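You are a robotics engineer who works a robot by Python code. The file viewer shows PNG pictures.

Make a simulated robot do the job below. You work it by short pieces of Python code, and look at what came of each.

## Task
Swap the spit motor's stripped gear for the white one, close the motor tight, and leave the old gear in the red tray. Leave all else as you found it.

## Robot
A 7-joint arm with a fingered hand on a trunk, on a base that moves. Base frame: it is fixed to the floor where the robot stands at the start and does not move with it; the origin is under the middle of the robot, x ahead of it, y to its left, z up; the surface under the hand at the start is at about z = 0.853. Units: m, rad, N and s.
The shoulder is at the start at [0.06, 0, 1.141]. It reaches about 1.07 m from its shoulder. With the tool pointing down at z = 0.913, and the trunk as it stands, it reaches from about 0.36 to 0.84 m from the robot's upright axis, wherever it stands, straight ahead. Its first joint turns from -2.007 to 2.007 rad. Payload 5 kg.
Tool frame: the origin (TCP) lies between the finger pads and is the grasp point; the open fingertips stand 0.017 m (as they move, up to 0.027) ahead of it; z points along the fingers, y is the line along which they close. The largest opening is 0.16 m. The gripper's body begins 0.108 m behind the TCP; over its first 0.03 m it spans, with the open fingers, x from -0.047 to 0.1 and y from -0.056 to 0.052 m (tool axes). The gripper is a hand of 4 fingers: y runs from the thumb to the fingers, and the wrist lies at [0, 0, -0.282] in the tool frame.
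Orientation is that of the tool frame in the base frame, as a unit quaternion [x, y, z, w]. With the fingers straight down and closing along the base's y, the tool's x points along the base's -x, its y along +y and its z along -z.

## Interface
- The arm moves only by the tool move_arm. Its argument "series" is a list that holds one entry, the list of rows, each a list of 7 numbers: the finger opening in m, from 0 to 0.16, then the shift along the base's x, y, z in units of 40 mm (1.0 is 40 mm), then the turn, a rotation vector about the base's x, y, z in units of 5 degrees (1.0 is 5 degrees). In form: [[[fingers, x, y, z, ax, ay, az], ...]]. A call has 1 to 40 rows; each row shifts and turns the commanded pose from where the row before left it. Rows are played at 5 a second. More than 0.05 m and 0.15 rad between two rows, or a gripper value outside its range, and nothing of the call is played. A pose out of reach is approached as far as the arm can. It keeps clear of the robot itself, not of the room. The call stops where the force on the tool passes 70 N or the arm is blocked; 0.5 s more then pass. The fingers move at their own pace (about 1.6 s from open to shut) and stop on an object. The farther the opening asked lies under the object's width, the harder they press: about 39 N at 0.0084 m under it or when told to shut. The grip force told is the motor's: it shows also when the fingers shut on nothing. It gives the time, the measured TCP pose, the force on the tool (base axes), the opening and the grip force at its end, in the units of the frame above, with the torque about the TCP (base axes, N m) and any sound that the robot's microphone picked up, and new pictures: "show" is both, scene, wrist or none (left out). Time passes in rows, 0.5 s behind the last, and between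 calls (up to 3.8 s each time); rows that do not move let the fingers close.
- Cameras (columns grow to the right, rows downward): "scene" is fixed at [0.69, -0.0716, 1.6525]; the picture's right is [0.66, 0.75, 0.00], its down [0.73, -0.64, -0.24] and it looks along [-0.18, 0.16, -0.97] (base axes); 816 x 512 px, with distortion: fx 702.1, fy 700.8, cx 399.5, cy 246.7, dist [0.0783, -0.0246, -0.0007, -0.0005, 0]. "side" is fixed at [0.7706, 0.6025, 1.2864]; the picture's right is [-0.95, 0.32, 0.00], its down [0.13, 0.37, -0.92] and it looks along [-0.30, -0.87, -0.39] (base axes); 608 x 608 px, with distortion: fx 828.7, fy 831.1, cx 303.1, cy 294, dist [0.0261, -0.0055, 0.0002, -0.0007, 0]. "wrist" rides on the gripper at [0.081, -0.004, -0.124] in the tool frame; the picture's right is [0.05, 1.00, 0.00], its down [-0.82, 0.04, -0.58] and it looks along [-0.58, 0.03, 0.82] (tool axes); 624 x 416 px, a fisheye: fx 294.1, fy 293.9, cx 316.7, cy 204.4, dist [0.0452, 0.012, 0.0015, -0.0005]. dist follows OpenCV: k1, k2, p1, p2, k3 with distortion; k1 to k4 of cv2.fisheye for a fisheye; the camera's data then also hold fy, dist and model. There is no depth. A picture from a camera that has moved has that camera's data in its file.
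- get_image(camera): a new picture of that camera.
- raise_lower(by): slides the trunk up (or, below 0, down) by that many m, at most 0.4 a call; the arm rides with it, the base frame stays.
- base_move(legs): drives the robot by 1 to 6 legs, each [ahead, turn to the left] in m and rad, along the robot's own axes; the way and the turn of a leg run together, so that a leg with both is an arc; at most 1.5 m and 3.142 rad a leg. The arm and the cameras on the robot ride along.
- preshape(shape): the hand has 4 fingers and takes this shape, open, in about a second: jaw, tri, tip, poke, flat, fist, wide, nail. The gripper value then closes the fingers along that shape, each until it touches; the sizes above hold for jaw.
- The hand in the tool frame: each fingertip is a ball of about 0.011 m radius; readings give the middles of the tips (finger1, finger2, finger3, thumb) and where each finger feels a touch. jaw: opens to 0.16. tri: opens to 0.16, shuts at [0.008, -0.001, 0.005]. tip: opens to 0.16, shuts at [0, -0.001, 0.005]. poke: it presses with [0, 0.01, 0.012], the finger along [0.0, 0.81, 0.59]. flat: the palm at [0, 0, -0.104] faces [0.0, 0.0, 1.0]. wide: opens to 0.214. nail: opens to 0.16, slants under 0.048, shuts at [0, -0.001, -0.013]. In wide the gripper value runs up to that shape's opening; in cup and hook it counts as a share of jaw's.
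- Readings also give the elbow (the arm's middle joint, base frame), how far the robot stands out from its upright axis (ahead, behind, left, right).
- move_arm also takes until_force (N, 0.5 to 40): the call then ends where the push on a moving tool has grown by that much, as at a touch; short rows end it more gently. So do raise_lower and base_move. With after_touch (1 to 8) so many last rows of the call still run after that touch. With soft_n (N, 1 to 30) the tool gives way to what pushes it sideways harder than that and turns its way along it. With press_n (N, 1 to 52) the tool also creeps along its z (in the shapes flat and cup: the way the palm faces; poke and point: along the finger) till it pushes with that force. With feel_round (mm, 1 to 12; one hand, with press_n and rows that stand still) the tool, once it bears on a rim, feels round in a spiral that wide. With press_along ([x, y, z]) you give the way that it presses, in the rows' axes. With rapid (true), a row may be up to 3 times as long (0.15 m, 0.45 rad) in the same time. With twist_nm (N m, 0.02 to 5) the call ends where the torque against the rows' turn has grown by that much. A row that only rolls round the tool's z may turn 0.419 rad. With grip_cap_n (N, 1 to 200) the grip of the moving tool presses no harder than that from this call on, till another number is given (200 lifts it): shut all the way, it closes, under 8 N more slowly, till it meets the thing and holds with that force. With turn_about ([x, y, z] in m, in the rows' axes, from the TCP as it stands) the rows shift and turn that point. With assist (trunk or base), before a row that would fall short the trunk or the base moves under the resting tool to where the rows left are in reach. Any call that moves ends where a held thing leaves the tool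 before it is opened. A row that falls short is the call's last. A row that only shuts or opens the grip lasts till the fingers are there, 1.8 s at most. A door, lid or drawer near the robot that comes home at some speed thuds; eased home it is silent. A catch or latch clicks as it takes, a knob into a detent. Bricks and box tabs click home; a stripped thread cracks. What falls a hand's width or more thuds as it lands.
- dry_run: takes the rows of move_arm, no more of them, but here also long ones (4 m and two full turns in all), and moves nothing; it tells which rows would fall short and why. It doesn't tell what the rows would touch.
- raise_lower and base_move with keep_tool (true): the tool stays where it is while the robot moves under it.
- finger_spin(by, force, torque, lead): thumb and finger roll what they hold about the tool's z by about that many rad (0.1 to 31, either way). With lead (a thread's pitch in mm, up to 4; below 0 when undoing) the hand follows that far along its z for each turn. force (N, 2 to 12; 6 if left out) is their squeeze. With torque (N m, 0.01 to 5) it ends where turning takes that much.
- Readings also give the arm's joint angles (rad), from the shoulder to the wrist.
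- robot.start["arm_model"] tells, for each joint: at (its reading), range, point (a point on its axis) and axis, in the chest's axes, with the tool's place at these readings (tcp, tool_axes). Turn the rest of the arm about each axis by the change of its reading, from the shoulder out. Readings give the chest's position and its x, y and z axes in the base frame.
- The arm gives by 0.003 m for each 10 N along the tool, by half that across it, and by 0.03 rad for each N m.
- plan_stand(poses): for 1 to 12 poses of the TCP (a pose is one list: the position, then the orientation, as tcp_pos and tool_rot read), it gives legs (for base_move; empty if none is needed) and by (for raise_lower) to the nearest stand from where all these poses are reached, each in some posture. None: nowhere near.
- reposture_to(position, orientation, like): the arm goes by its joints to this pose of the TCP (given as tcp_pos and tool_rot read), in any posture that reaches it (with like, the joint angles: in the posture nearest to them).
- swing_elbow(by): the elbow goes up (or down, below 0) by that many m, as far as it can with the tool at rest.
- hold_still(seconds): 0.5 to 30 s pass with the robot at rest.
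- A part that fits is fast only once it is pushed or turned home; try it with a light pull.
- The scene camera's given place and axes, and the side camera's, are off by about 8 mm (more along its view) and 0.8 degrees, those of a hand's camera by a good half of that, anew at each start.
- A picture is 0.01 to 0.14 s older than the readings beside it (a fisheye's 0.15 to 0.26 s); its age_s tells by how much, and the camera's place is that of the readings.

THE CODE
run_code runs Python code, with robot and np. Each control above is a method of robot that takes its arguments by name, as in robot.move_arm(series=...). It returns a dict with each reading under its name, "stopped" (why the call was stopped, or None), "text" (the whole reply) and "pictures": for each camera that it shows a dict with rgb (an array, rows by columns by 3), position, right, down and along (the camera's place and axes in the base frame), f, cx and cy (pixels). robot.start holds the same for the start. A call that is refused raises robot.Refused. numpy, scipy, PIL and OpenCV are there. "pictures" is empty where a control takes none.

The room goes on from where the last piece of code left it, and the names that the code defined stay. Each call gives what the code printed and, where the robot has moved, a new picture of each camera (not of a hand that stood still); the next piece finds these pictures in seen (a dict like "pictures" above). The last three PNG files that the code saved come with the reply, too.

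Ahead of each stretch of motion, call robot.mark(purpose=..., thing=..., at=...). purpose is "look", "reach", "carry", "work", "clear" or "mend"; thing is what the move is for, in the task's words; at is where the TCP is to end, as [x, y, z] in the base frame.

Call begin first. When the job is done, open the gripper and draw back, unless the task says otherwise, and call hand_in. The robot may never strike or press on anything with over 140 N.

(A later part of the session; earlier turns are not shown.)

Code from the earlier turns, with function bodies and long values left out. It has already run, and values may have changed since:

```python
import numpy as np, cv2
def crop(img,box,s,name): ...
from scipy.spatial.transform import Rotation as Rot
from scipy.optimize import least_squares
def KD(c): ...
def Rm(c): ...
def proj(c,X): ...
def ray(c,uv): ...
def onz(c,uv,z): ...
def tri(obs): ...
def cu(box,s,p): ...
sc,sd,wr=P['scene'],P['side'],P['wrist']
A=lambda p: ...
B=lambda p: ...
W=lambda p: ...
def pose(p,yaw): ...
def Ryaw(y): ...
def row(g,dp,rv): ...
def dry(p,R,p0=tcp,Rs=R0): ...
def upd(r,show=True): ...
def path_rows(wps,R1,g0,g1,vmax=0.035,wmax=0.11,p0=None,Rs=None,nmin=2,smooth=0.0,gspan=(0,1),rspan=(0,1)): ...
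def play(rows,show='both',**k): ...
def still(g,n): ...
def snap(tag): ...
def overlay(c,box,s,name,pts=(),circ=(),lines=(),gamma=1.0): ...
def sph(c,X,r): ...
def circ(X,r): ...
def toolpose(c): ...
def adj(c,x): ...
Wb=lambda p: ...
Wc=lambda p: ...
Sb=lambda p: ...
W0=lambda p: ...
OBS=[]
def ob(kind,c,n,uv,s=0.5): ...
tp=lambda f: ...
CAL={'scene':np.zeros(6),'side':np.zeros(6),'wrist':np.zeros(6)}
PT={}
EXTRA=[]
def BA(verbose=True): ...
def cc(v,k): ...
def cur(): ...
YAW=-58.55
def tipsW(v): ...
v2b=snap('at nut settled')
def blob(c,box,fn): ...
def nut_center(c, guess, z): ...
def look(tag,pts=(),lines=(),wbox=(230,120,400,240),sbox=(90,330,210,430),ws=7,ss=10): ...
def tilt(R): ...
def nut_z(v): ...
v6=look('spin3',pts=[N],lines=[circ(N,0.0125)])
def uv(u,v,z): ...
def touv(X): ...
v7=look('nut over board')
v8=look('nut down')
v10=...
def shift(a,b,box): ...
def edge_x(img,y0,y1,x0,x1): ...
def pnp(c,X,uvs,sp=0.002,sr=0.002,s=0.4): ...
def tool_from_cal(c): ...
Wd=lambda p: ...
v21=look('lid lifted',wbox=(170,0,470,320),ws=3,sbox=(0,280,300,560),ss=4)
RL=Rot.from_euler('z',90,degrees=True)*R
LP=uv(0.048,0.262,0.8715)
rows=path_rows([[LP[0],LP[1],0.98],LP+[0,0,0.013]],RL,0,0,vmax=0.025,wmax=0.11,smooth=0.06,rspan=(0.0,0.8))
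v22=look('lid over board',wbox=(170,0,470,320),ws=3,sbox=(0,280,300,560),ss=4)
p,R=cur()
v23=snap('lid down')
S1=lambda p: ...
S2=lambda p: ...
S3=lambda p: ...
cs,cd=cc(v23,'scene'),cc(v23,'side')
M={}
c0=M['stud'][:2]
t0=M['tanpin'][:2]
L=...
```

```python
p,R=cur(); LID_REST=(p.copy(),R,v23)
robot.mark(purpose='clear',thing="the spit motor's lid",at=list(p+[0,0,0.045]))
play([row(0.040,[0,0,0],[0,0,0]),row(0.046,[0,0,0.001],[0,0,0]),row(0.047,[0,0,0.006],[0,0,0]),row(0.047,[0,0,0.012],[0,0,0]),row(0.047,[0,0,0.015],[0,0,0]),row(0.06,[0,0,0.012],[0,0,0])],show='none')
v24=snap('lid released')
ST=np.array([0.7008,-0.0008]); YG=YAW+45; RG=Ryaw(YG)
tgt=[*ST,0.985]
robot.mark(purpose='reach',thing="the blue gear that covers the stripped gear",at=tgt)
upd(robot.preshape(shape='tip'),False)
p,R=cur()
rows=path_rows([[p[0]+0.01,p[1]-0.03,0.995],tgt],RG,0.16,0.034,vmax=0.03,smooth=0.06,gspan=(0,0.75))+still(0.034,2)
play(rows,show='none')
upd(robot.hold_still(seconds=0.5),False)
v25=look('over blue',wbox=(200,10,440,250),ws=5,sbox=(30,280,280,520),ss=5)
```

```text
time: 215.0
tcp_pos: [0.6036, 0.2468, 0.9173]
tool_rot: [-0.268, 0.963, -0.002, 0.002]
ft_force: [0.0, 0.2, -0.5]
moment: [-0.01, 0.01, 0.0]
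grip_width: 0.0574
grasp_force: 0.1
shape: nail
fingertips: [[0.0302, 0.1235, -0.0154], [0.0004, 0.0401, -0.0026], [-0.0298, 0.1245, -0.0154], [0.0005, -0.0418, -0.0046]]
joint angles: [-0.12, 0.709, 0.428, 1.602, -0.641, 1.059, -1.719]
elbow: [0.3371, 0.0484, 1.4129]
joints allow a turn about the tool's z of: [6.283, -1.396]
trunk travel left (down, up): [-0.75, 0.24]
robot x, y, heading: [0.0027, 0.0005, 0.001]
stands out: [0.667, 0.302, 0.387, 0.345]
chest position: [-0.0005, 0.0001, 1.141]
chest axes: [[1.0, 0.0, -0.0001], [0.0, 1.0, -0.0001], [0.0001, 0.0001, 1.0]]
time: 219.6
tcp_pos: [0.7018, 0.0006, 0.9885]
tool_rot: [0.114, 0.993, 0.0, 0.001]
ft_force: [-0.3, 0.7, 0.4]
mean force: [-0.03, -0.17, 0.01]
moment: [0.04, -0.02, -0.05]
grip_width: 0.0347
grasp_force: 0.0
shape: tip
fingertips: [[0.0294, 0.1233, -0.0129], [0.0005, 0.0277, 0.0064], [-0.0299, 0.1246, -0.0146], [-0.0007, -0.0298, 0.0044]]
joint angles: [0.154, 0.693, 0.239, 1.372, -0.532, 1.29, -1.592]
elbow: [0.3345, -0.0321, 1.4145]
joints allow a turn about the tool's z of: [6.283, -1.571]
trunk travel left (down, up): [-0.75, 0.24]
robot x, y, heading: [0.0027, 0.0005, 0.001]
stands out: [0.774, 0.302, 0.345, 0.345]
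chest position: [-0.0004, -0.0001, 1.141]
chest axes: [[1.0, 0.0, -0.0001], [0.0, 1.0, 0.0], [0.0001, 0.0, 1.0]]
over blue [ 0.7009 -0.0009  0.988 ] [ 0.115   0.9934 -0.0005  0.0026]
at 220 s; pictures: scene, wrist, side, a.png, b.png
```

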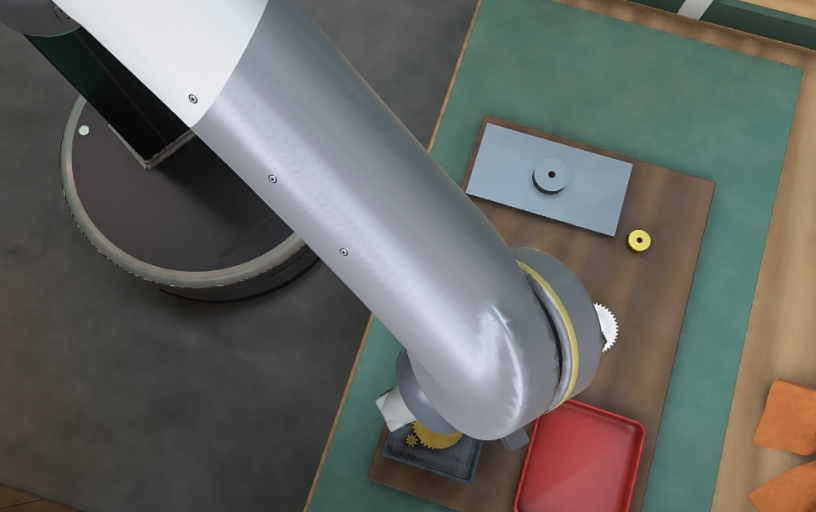

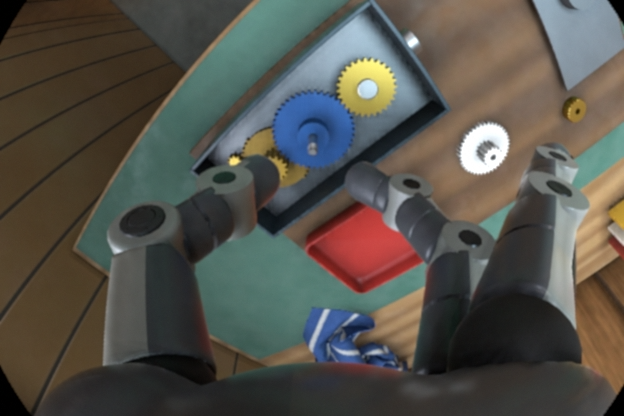

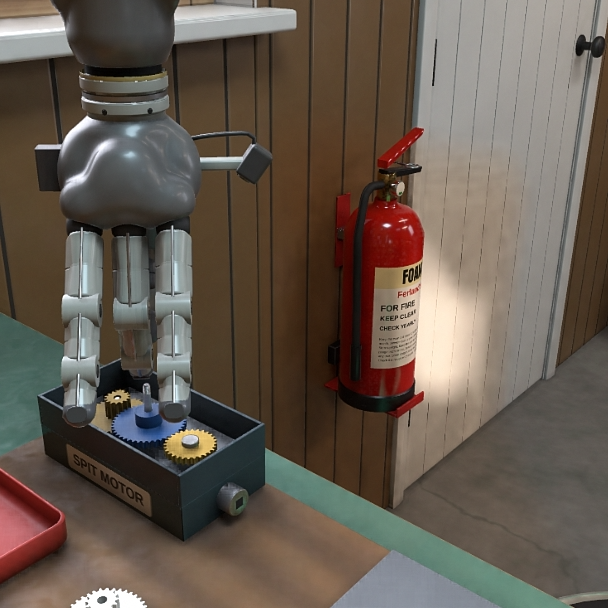

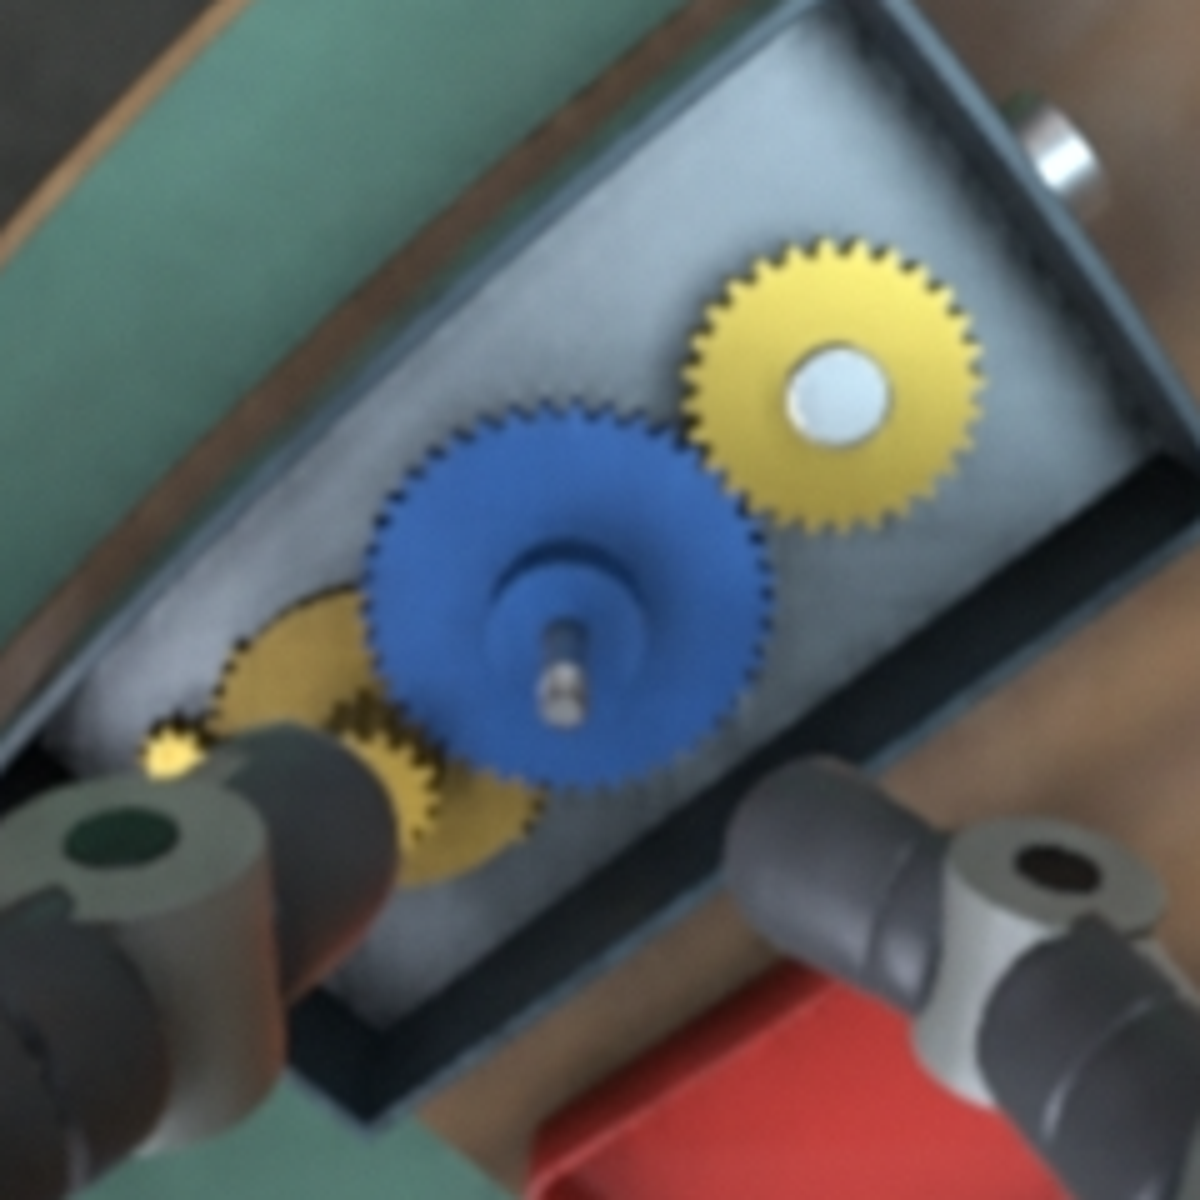

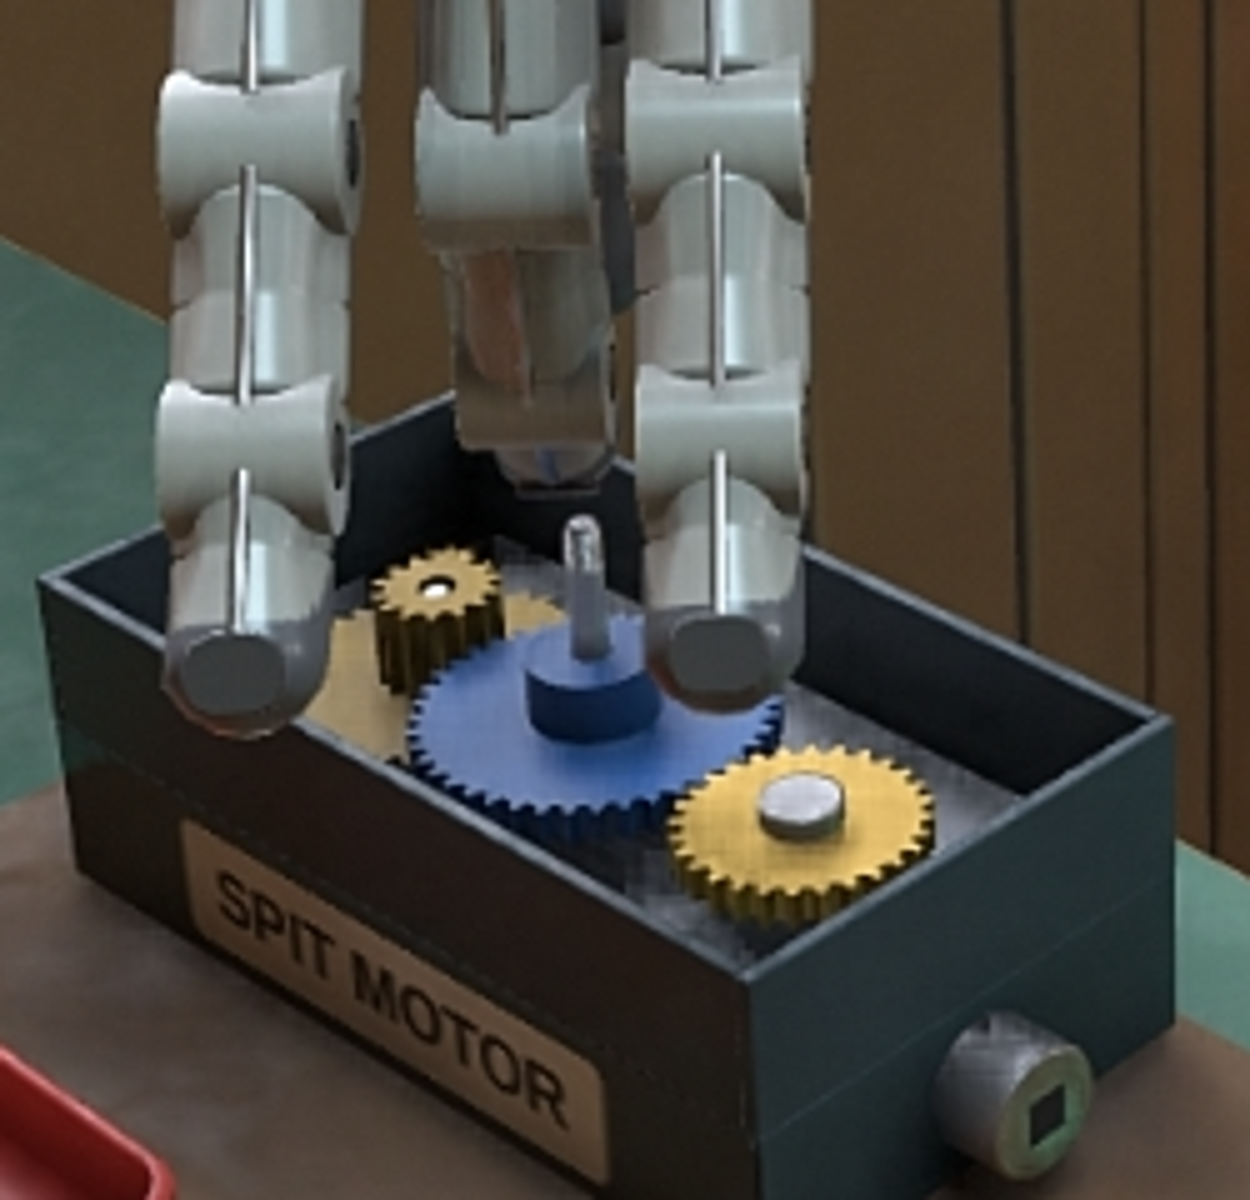

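```python
We=lambda p:cu((200,10),5,p)
w=cc(v25,'wrist')
for n,q,z in (('hub',(566,637),0.924),('stud',(562,703),0.9485),('disc',(569,596),0.9135),('outcap',(838,396),0.917),('h_lr',(371,1136),0.9249)):
    X=onz(w,We(q),z); print(n,X,touv(X),'tool',v25['R'].inv().apply(X-v25['p']))
overlay(w,(180,0,460,250),4,'a.png',pts=list(M.values()))
```

```text
hub [ 0.7012 -0.0017  0.924 ] [ 0.0013 -0.0008  0.924 ] tool [-0.0001 -0.0007  0.064 ]
stud [ 0.7001 -0.0018  0.9485] [ 0.0003 -0.0003  0.9485] tool [ 0.0008 -0.0011  0.0395]
disc [ 0.6991 -0.001   0.9135] [-0.0001  0.0009  0.9135] tool [ 0.0021 -0.0004  0.0745]
outcap [0.675  0.0404 0.917 ] [0.0009 0.0488 0.917 ] tool [0.0351 0.0343 0.0708]
h_lr [ 0.7849 -0.0518  0.9249] [ 0.0466 -0.0872  0.9249] tool [-0.0931 -0.0303  0.0636]
at 220 s; pictures: a.png
```

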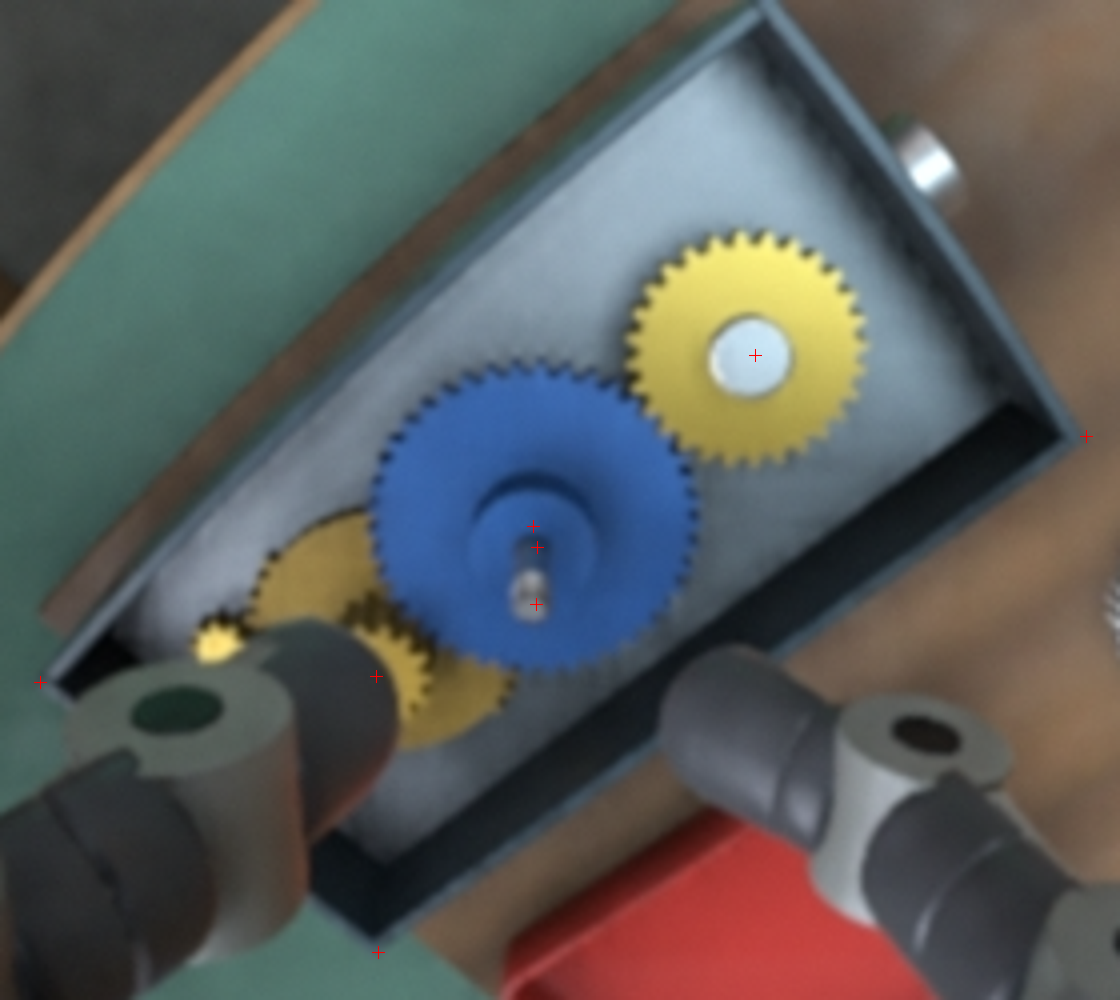

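```python
Wf=lambda p:cu((180,0),4,p); Wg=lambda p:cu((150,0),4,p); Wh=lambda p:cu((230,120),7,p); Wi=lambda p:cu((200,0),4,p)
for n,a,b in [('stud',S1((583,351)),S2((583,197))),('tanpin',S1((452,763)),S2((437,260))),('outcap',S3((472,331)),S2((801,470))),
              ('h_ul',S3((318,88)),S2((1173,394))),('h_ur',S3((739,217)),S2((746,659))),('h_lr',S3((509,1070)),S2((39,255))),('h_ll',S3((61,919)),S2((466,59)))]:
    ob('scene',sc,n,a,0.4); ob('side',sd,n,b,0.4)
w=v25['wrist']
for n,q in (('h_ur',(1076,437)),('h_lr',(373,949)),('h_ll',(46,682)),('h_ul',(764,0)),('outcap',(750,356))): ob('wrist',w,n,Wf(q),0.5 if n!='h_ul' else 1)
ob('wrist',w,'gear',(493.5,156.5),0.7); ob('wrist',w,'nut2',(576,111.5),0.7); ob('scene',sc,'nut2',(639.5,240),0.5)
ob('wrist',v22['wrist'],'nut2',cu((170,0),3,(250,903)),0.5)
w=v6['wrist']
for n,q in (('c_ll',(283,41)),('c_lr',(53,582)),('c_ul',(1240,683)),('c_ur',(903,1019))): ob('wrist',w,n,Wg(q),0.8)
ob('wrist',w,'gear',(329.5,286),0.8)
w=v10['wrist']
for n,q in (('c_ul',(174,11)),('c_ur',(799,48)),('c_lr',(655,962)),('c_ll',(219,946))): ob('wrist',w,n,Wi(q),0.7)
ob('wrist',v2b['wrist'],'nut',Wh((558,418)),0.3); ob('wrist',v2b['wrist'],'gear',(516.5,9.5),0.7)
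ob('wrist',v7['wrist'],'gear',(273.5,300.5),0.7); ob('wrist',v8['wrist'],'gear',(272,316.5),0.7)
EXTRA.append(lambda Q:np.array([Q[n][2]-Q['h_ul'][2] for n in('h_ur','h_lr','h_ll')])/0.0003)
EXTRA.append(lambda Q:(Q['h_ul']+Q['h_lr']-Q['h_ur']-Q['h_ll'])[:2]/0.0004)
EXTRA.append(lambda Q:(Q['c_ul'][2]-0.9283)/0.0007)
def BA2():
    names=sorted({o[2] for o in OBS if isinstance(o[2],str)})
    for n in names:
        if n not in PT: PT[n]=tri([(adj(o[1],CAL[o[0]]),o[3]) for o in OBS if isinstance(o[2],str) and o[2]==n])[0]
    ws=[]
    for o in OBS:
        if o[0]=='wrist' and not any(o[1] is w for w in ws): ws.append(o[1])
    nP=18+3*len(names)
    x0=np.r_[CAL['scene'],CAL['side'],CAL['wrist'],np.concatenate([PT[n] for n in names]),np.zeros(6*len(ws))]
    pri=np.r_[[.006,.006,.012,.012,.012,.012]*2,[.004,.004,.006,.008,.008,.008]]; pv=np.tile([.0009]*3+[.002]*3,len(ws))
    def f(x):
        C={'scene':x[:6],'side':x[6:12],'wrist':x[12:18]}; Q={n:x[18+3*i:21+3*i] for i,n in enumerate(names)}; r=[]
        cs_={'scene':adj(sc,C['scene']),'side':adj(sd,C['side'])}
        wv=[adj(w,C['wrist']+x[nP+6*i:nP+6*i+6]) for i,w in enumerate(ws)]
        for k,c,n,q,s in OBS:
            if k=='wrist': cam=wv[[c is w for w in ws].index(True)] if isinstance(n,str) else adj(c,C[k])
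            else: cam=cs_[k]
            r+=list((proj(cam,Q[n] if isinstance(n,str) else n)[0]-q)/s)
        for e in EXTRA: r+=list(np.atleast_1d(e(Q)))
        return np.r_[r,x[:18]/pri,x[nP:]/pv]
    res=least_squares(f,x0,x_scale=0.001,loss='soft_l1',f_scale=2,max_nfev=25); x=res.x
    CAL.update(scene=x[:6],side=x[6:12],wrist=x[12:18]); PT.update({n:x[18+3*i:21+3*i] for i,n in enumerate(names)})
    for k in CAL: print(k,CAL[k])
    for n in names: print(n,PT[n],touv(PT[n]))
    print(x[nP:].reshape(-1,6))
    for i,o in enumerate(OBS):
        e=res.fun[2*i:2*i+2]
        if np.abs(e).max()>1.5: print('  res',o[0],o[2],e*o[4])
BA2()
```

```text
scene [ 0.0076  0.0032  0.0009 -0.0066  0.      0.0027]
side [-0.001  -0.0026  0.0038  0.0073  0.0015  0.0085]
wrist [ 0.0011  0.0064 -0.0009 -0.0085 -0.0029  0.0011]
b_ul [0.615  0.0496 0.867 ] [-0.0455  0.0879  0.867 ]
b_ur [0.6927 0.0971 0.8672] [0.0456 0.088  0.8672]
board1 [0.4914 0.2478 0.867 ] [-0.0475  0.3215  0.867 ]
board2 [0.7296 0.3886 0.867 ] [0.2291 0.3174 0.867 ]
c_ll [ 0.7067 -0.101   0.928 ] [-0.0458 -0.0884  0.928 ]
c_lr [ 0.7851 -0.0526  0.9279] [ 0.0463 -0.0879  0.9279]
c_ul [0.6144 0.0493 0.928 ] [-0.0462  0.088   0.928 ]
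c_ur [0.6927 0.0976 0.9279] [0.0458 0.0883 0.9279]
gear [0.7582 0.1613 0.8877] [0.135  0.1085 0.8877]
h_ll [ 0.7081 -0.0992  0.9251] [-0.0437 -0.0876  0.9251]
h_lr [ 0.7858 -0.0516  0.9249] [ 0.0474 -0.0875  0.9249]
h_ul [0.6159 0.0498 0.9249] [-0.0446  0.0877  0.9249]
h_ur [0.6937 0.0976 0.9247] [0.0467 0.0878 0.9247]
nut [ 0.6996 -0.0015  0.9536] [-0.      0.0002  0.9536]
nut2 [0.7224 0.2695 0.877 ] [0.1609 0.2195 0.877 ]
outcap [0.6746 0.0412 0.9173] [0.001  0.0497 0.9173]
stud [ 0.7005 -0.0007  0.9486] [0.0012 0.0004 0.9486]
tanpin [ 0.7219 -0.0352  0.9213] [ 0.0015 -0.0402  0.9213]
[[ 0.      0.0001 -0.0001  0.0007 -0.0005 -0.0007]
 [ 0.0001  0.      0.0002 -0.0007 -0.0009  0.0008]
 [ 0.0009  0.0002 -0.0011 -0.0001 -0.0001  0.0002]
 [ 0.0006  0.0007 -0.0001  0.0008 -0.0006  0.0004]
 [-0.0013 -0.0006  0.0003 -0.0011  0.0014  0.0001]
 [ 0.0007 -0.0001  0.0006 -0.0003 -0.0007 -0.0003]
 [-0.001  -0.0001  0.0002  0.0001  0.0009 -0.0006]
 [-0.0003  0.001  -0.0003  0.0011  0.0003  0.    ]
 [-0.0003 -0.0006  0.0002 -0.0006  0.0002 -0.0002]]
  res wrist h_lr [0.7929 0.2653]
  res wrist gear [-1.2258  0.0525]
at 220 s; pictures: none, as the robot has not moved
```

```python
HP=['h_ul','h_ur','h_lr','h_ll','outcap']
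c2,x,res=pnp(cc(v25,'wrist'),[PT[n] for n in HP],[Wf(q) for q in((764,0),(1076,437),(373,949),(46,682),(750,356))],sp=0.001)
pl,Rl=tool_from_cal(c2); print(pl,v25['p'],res)
ST=np.array([0.7007,-0.0008]); d=np.r_[ST-pl[:2],0]; print(d, Rl.inv().apply(onz(c2,We((566,637)),0.9241)-pl))
p,R=cur(); rv=(RG*R.inv()).as_rotvec()
robot.mark(purpose='reach',thing="the blue gear that covers the stripped gear",at=[*ST,0.931])
dz=[0.004,0.005,0.005,0.005,0.005,0.005,0.005,0.005,0.005,0.004,0.003]+[0.0012]*9
rows=[row(0.030,(d/3 if i<3 else 0)+np.array([0,0,-z]),rv/3 if i<3 else [0,0,0]) for i,z in enumerate(dz)]
play(rows,until_force=2,show='none')
v26=look('at blue',wbox=(220,100,410,260),ws=6,sbox=(60,340,240,500),ss=6)
```

```text
[0.7003 0.0001 0.9895] [ 0.7009 -0.0009  0.988 ] [ 0.1773 -0.4563 -0.0393  0.2095  0.7792  0.1298 -0.4438 -0.2689 -0.3365
  0.3837]
[ 0.0004 -0.0009  0.    ] [-0.0007 -0.0009  0.0654]
time: 224.3
tcp_pos: [0.7025, 0.0005, 0.932]
tool_rot: [0.119, 0.993, 0.002, -0.002]
ft_force: [0.2, -0.6, 1.3]
moment: [-0.01, 0.02, -0.03]
grip_width: 0.0299
grasp_force: 0.0
shape: tip
fingertips: [[0.0298, 0.1246, -0.0151], [0.0005, 0.0247, 0.0056], [-0.0301, 0.1247, -0.0147], [-0.0003, -0.0283, 0.0031]]
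touch: [-, [-0.0003, 0.0244, 0.0183], -, [-0.001, -0.0284, 0.0165]]
joint angles: [0.154, 0.764, 0.234, 1.4, -0.508, 1.175, -1.538]
elbow: [0.3507, -0.034, 1.3908]
joints allow a turn about the tool's z of: [6.109, -1.745]
trunk travel left (down, up): [-0.75, 0.24]
robot x, y, heading: [0.0027, 0.0005, 0.001]
stands out: [0.775, 0.302, 0.345, 0.345]
chest position: [-0.0006, -0.0, 1.141]
chest axes: [[1.0, 0.0, 0.0], [0.0, 1.0, 0.0], [0.0, 0.0, 1.0]]
stopped in row 19: the force on the tool changed by as much as was asked; the commanded pose now lies on the row's line, as far along as the tool got
at blue [ 0.7015 -0.      0.9314] [ 0.1186  0.9929  0.0016 -0.0021]
at 224 s; pictures: scene, wrist, side, a.png, b.png
```

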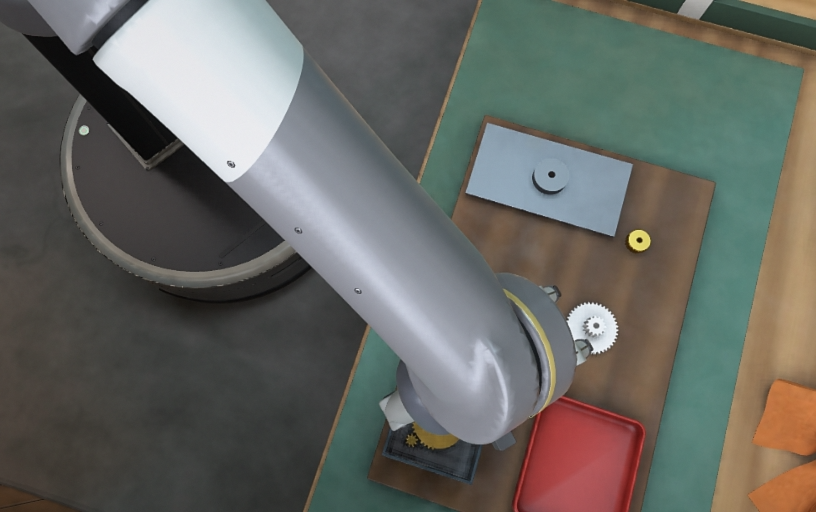

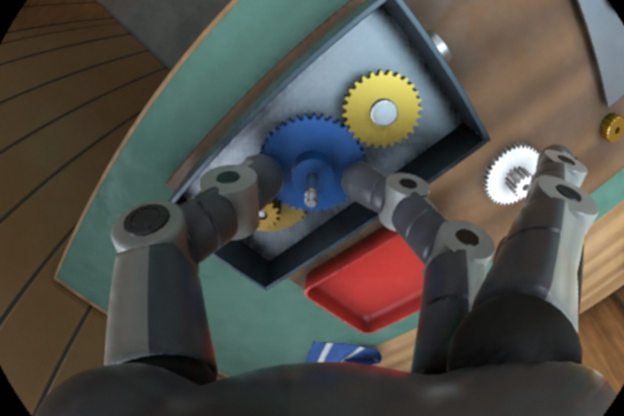

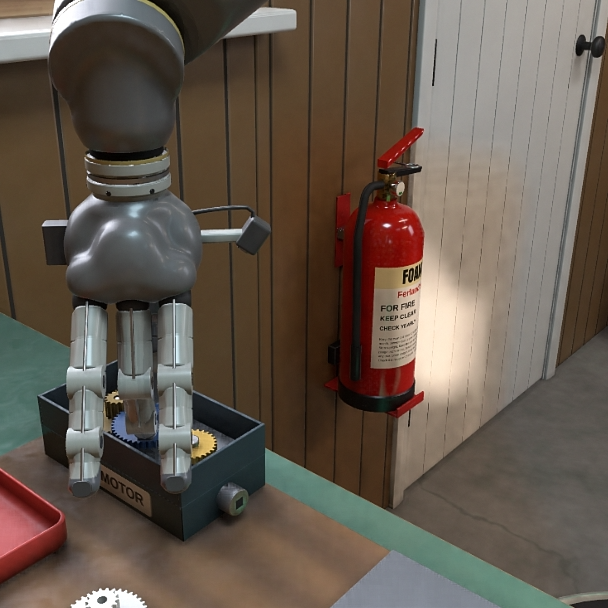

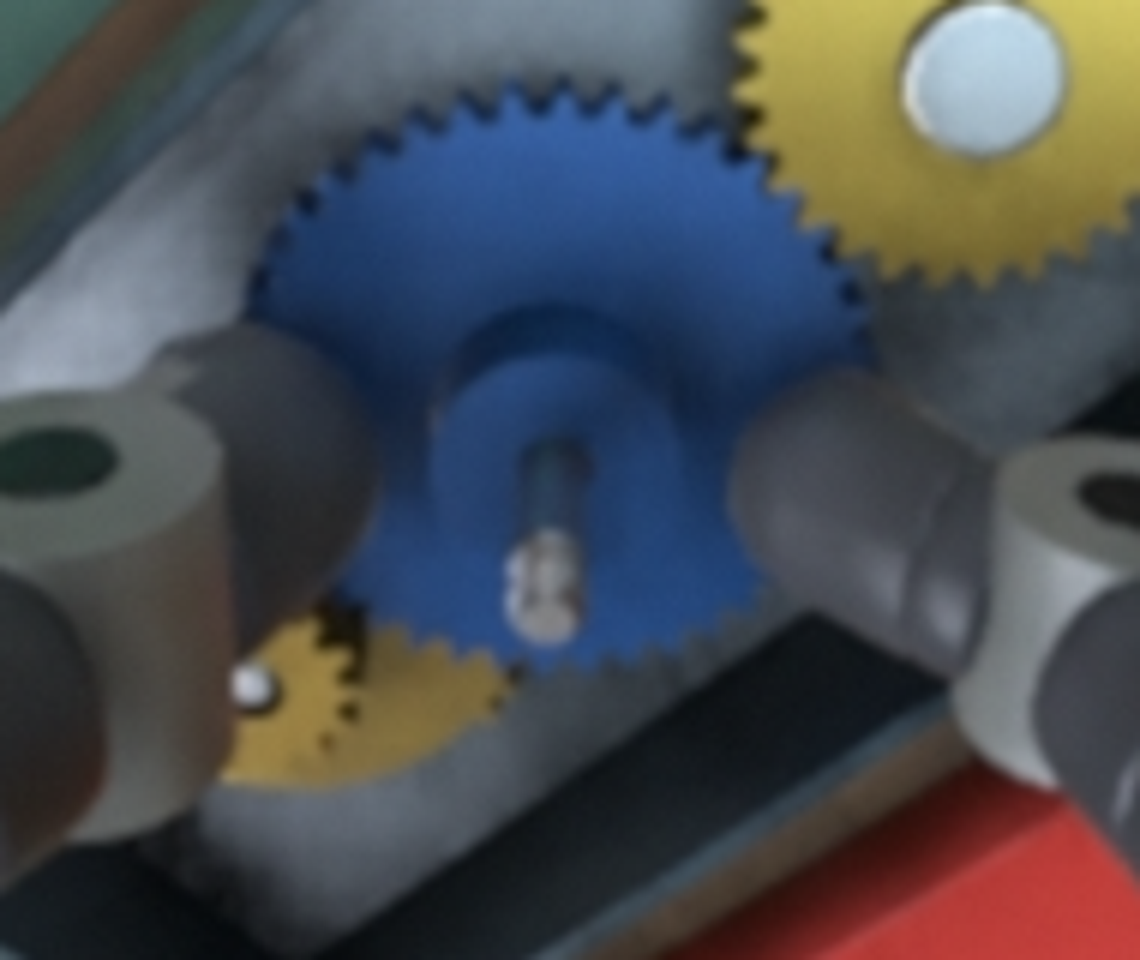

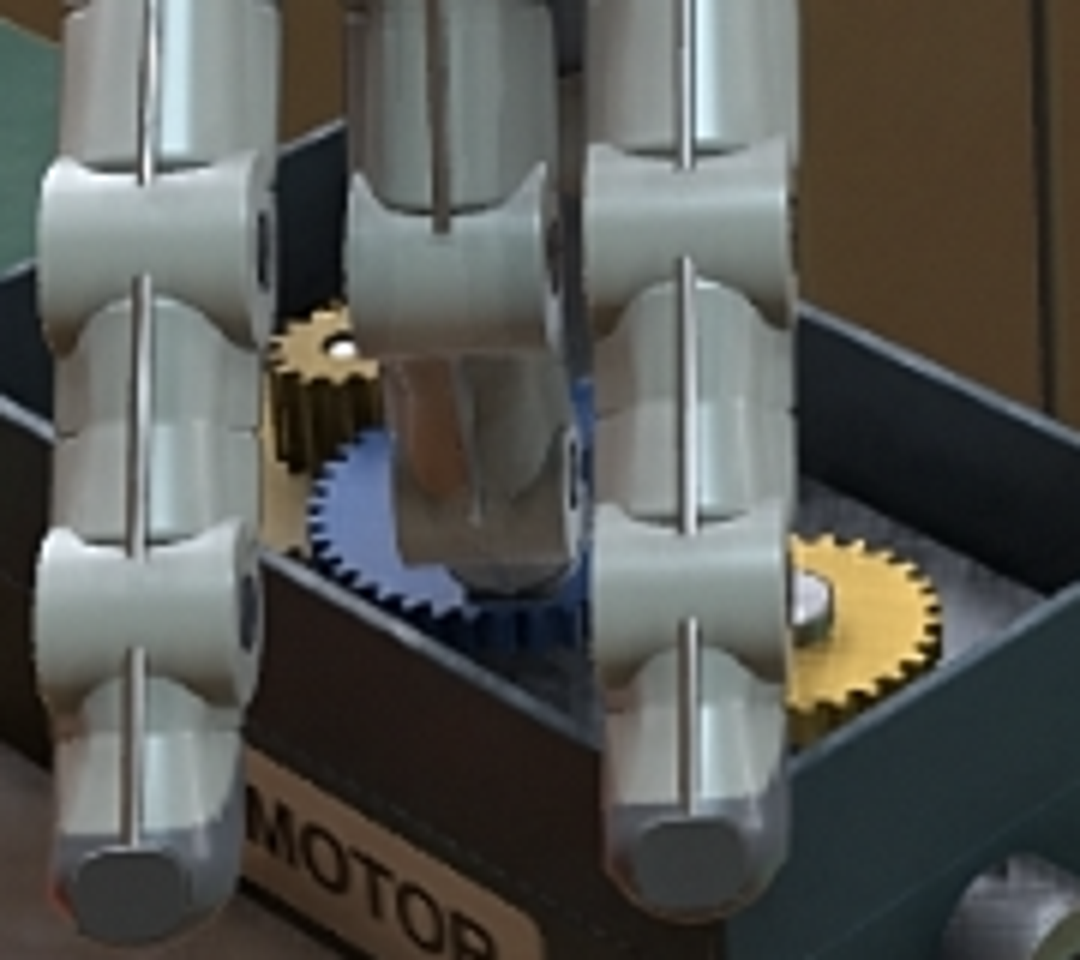

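```python
Wj=lambda p:cu((220,100),6,p)
w=cc(v26,'wrist'); X=onz(w,Wj((556,472)),v26['p'][2]-0.0072); t=v26['R'].inv().apply(X-v26['p']); print(t)
X2=onz(w,Wj((548,617)),v26['p'][2]+0.0173); print(v26['R'].inv().apply(X2-v26['p']))
p,R=cur(); YB=YAW+33; RB=Ryaw(YB); rv=(RB*R.inv()).as_rotvec(); d=R.apply([t[0],t[1]*0.5,0]); d[2]=0
robot.mark(purpose='reach',thing="the blue gear that covers the stripped gear",at=list(p+d))
rows=[row(0.030,d/3+[0,0,0.0012],rv*0.2),row(0.030,d/3,rv*0.4),row(0.030,d/3,rv*0.4),row(0.030,[0,0,-0.0014],[0,0,0])]+still(0.0,5)
play(rows,grip_cap_n=5,show='none')
v27=look('blue pinched',wbox=(220,100,410,260),ws=6,sbox=(60,340,240,500),ss=6)
```

```text
[-0.001  -0.0006  0.0072]
[ 0.0001 -0.001  -0.0173]
time: 226.9
tcp_pos: [0.7045, -0.0011, 0.9324]
tool_rot: [0.222, 0.975, -0.003, 0.001]
ft_force: [-0.8, -1.0, 2.3]
mean force: [-0.46, -0.53, 2.26]
moment: [-0.03, 0.02, 0.0]
grip_width: 0.0208
grasp_force: 5.0
shape: tip
fingertips: [[0.0301, 0.1078, -0.0025], [0.0003, 0.0197, 0.006], [-0.0297, 0.1074, -0.003], [0.0006, -0.0246, 0.0047]]
touch: [-, [0.0007, 0.0131, 0.0113], -, [0.0049, -0.0273, 0.0192]]
joint angles: [0.12, 0.763, 0.187, 1.395, -0.478, 1.173, -1.344]
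elbow: [0.3544, -0.028, 1.3931]
joints allow a turn about the tool's z of: [5.934, -1.92]
trunk travel left (down, up): [-0.75, 0.24]
robot x, y, heading: [0.0027, 0.0005, 0.001]
stands out: [0.794, 0.302, 0.345, 0.345]
chest position: [-0.0007, -0.0001, 1.141]
chest axes: [[1.0, -0.0001, 0.0001], [0.0001, 1.0, 0.0], [-0.0001, 0.0, 1.0]]
blue pinched [ 0.7039 -0.0014  0.9317] [ 0.2218  0.9751 -0.0026  0.0005]
at 227 s; pictures: scene, wrist, side, a.png, b.png
```

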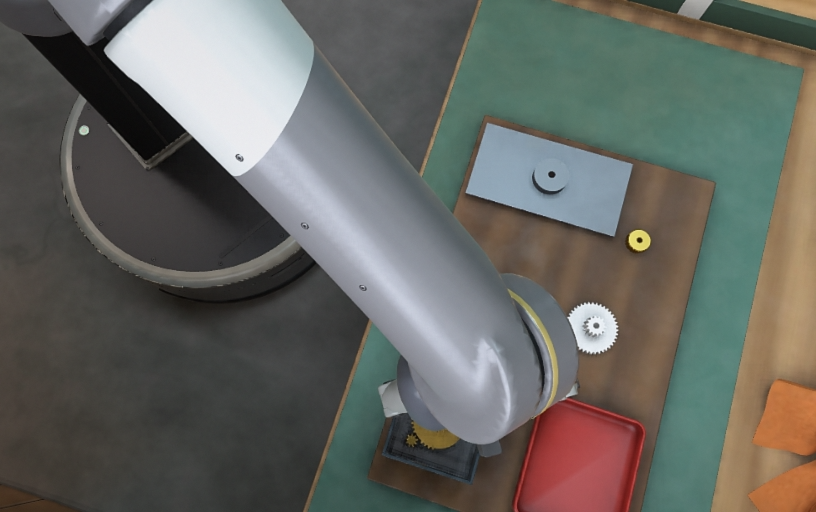

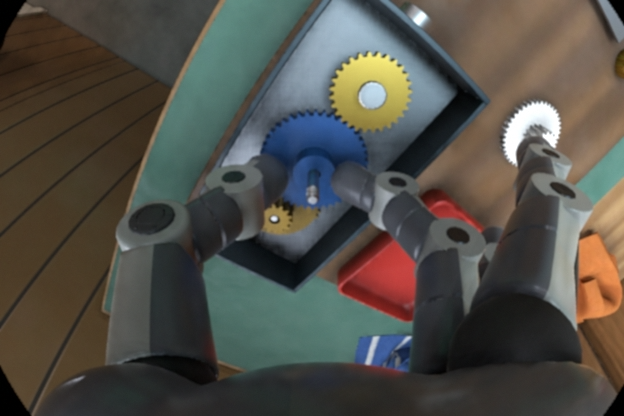

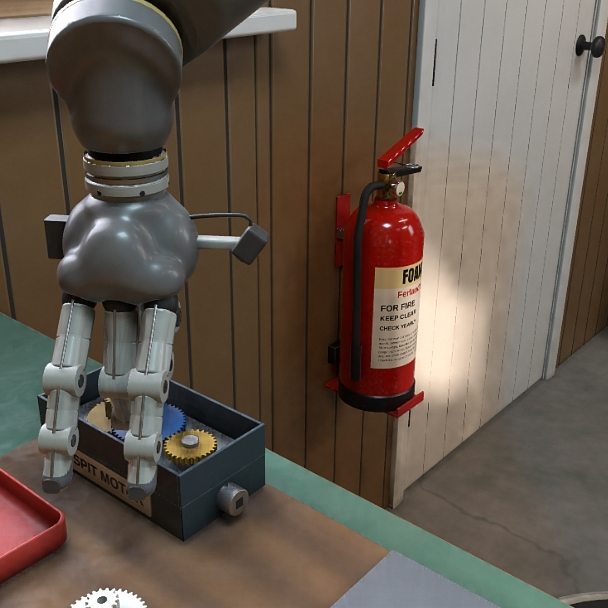

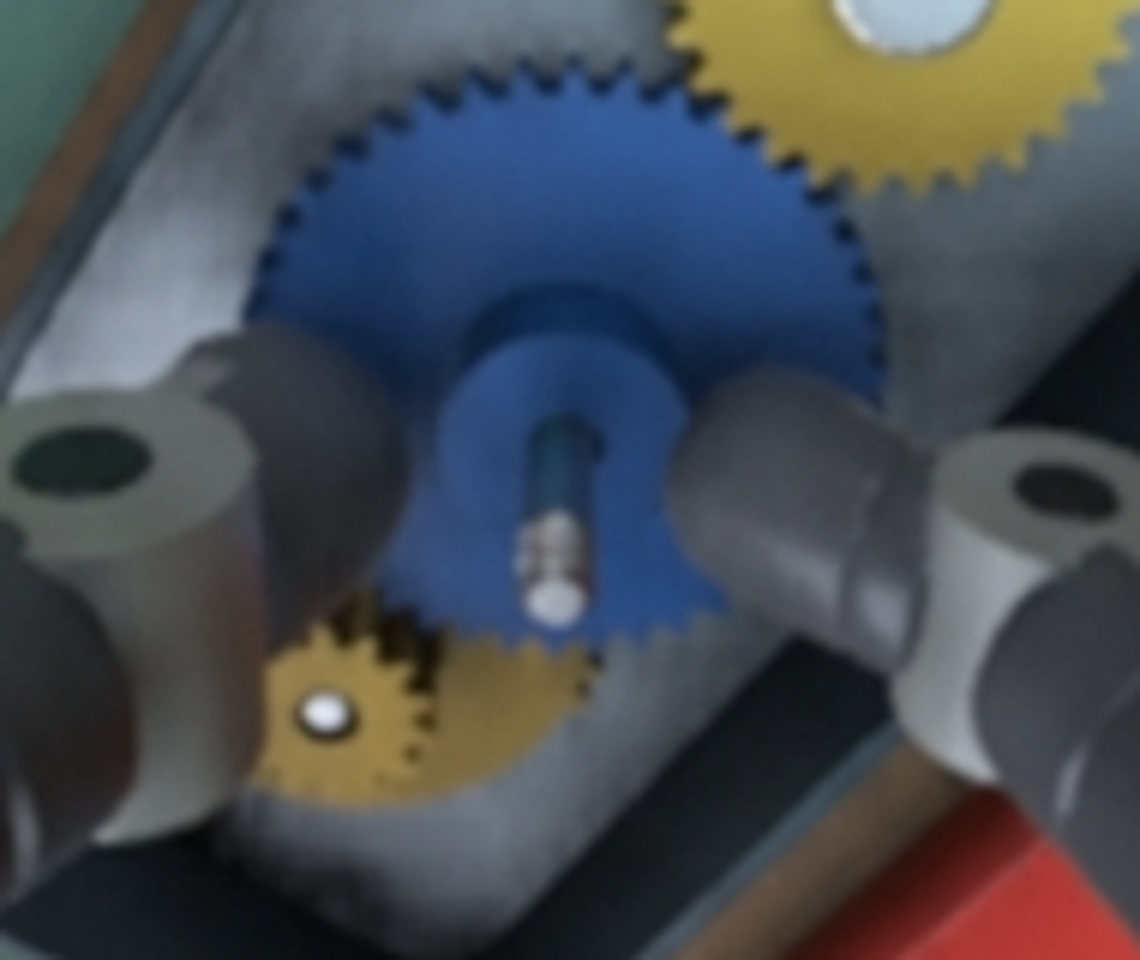

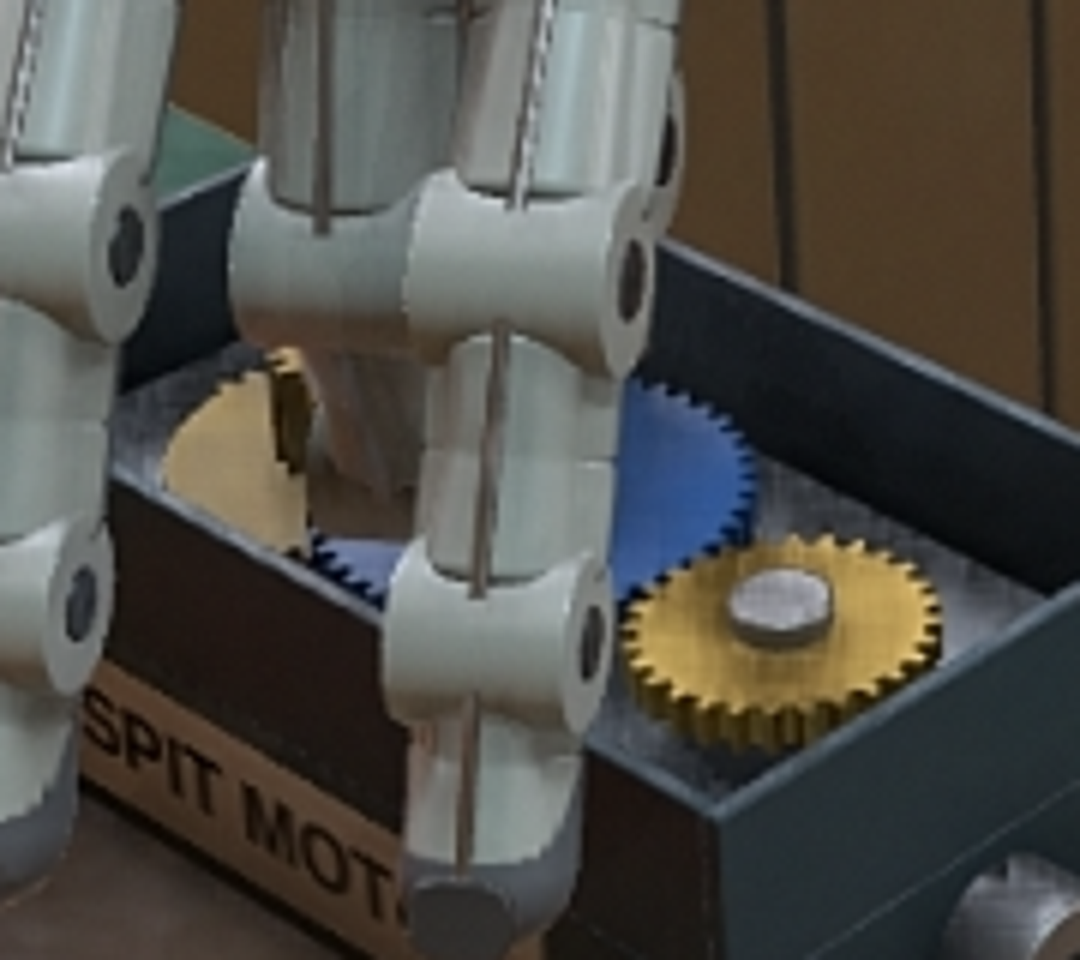

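```python
w=cc(v27,'wrist'); X=onz(w,Wj((564,452)),v27['p'][2]-0.0078); t=v27['R'].inv().apply(X-v27['p']); print(t)
X2=onz(w,Wj((554,603)),v27['p'][2]+0.0167); print(v27['R'].inv().apply(X2-v27['p']))
p,R=cur(); d=R.apply([0.0009,0,0]); d[2]=0
robot.mark(purpose='reach',thing="the blue gear that covers the stripped gear",at=list(p+d+[0,0,0.0005]))
play([row(0.0,d/2+[0,0,0.0005],[0,0,0])]*2+still(0.0,3),grip_cap_n=5,show='none')
v28=look('blue pinched 2',wbox=(220,100,410,260),ws=6,sbox=(60,340,240,500),ss=6)
```

```text
[ 0.0007 -0.      0.0078]
[ 0.001  -0.0006 -0.0167]
time: 228.0
tcp_pos: [0.703, -0.0014, 0.9327]
tool_rot: [0.222, 0.975, -0.003, 0.001]
ft_force: [0.9, -1.4, -0.2]
mean force: [0.73, -1.52, 0.16]
moment: [-0.07, -0.02, 0.0]
grip_width: 0.0207
grasp_force: 4.9
shape: tip
fingertips: [[0.0299, 0.1005, 0.0024], [0.0003, 0.0197, 0.006], [-0.03, 0.0991, 0.0018], [0.0006, -0.0246, 0.0047]]
touch: [-, [0.0008, 0.0123, 0.0089], -, [0.0064, -0.0278, 0.019]]
joint angles: [0.12, 0.759, 0.187, 1.4, -0.478, 1.169, -1.342]
elbow: [0.3514, -0.028, 1.3957]
joints allow a turn about the tool's z of: [5.934, -1.92]
trunk travel left (down, up): [-0.75, 0.24]
robot x, y, heading: [0.0027, 0.0005, 0.001]
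stands out: [0.789, 0.302, 0.345, 0.345]
chest position: [-0.0004, -0.0002, 1.141]
chest axes: [[1.0, -0.0001, -0.0002], [0.0001, 1.0, 0.0001], [0.0002, -0.0001, 1.0]]
blue pinched 2 [ 0.7011 -0.0007  0.9316] [ 0.2219  0.9751 -0.003   0.0005]
at 228 s; pictures: scene, wrist, side, a.png, b.png
```

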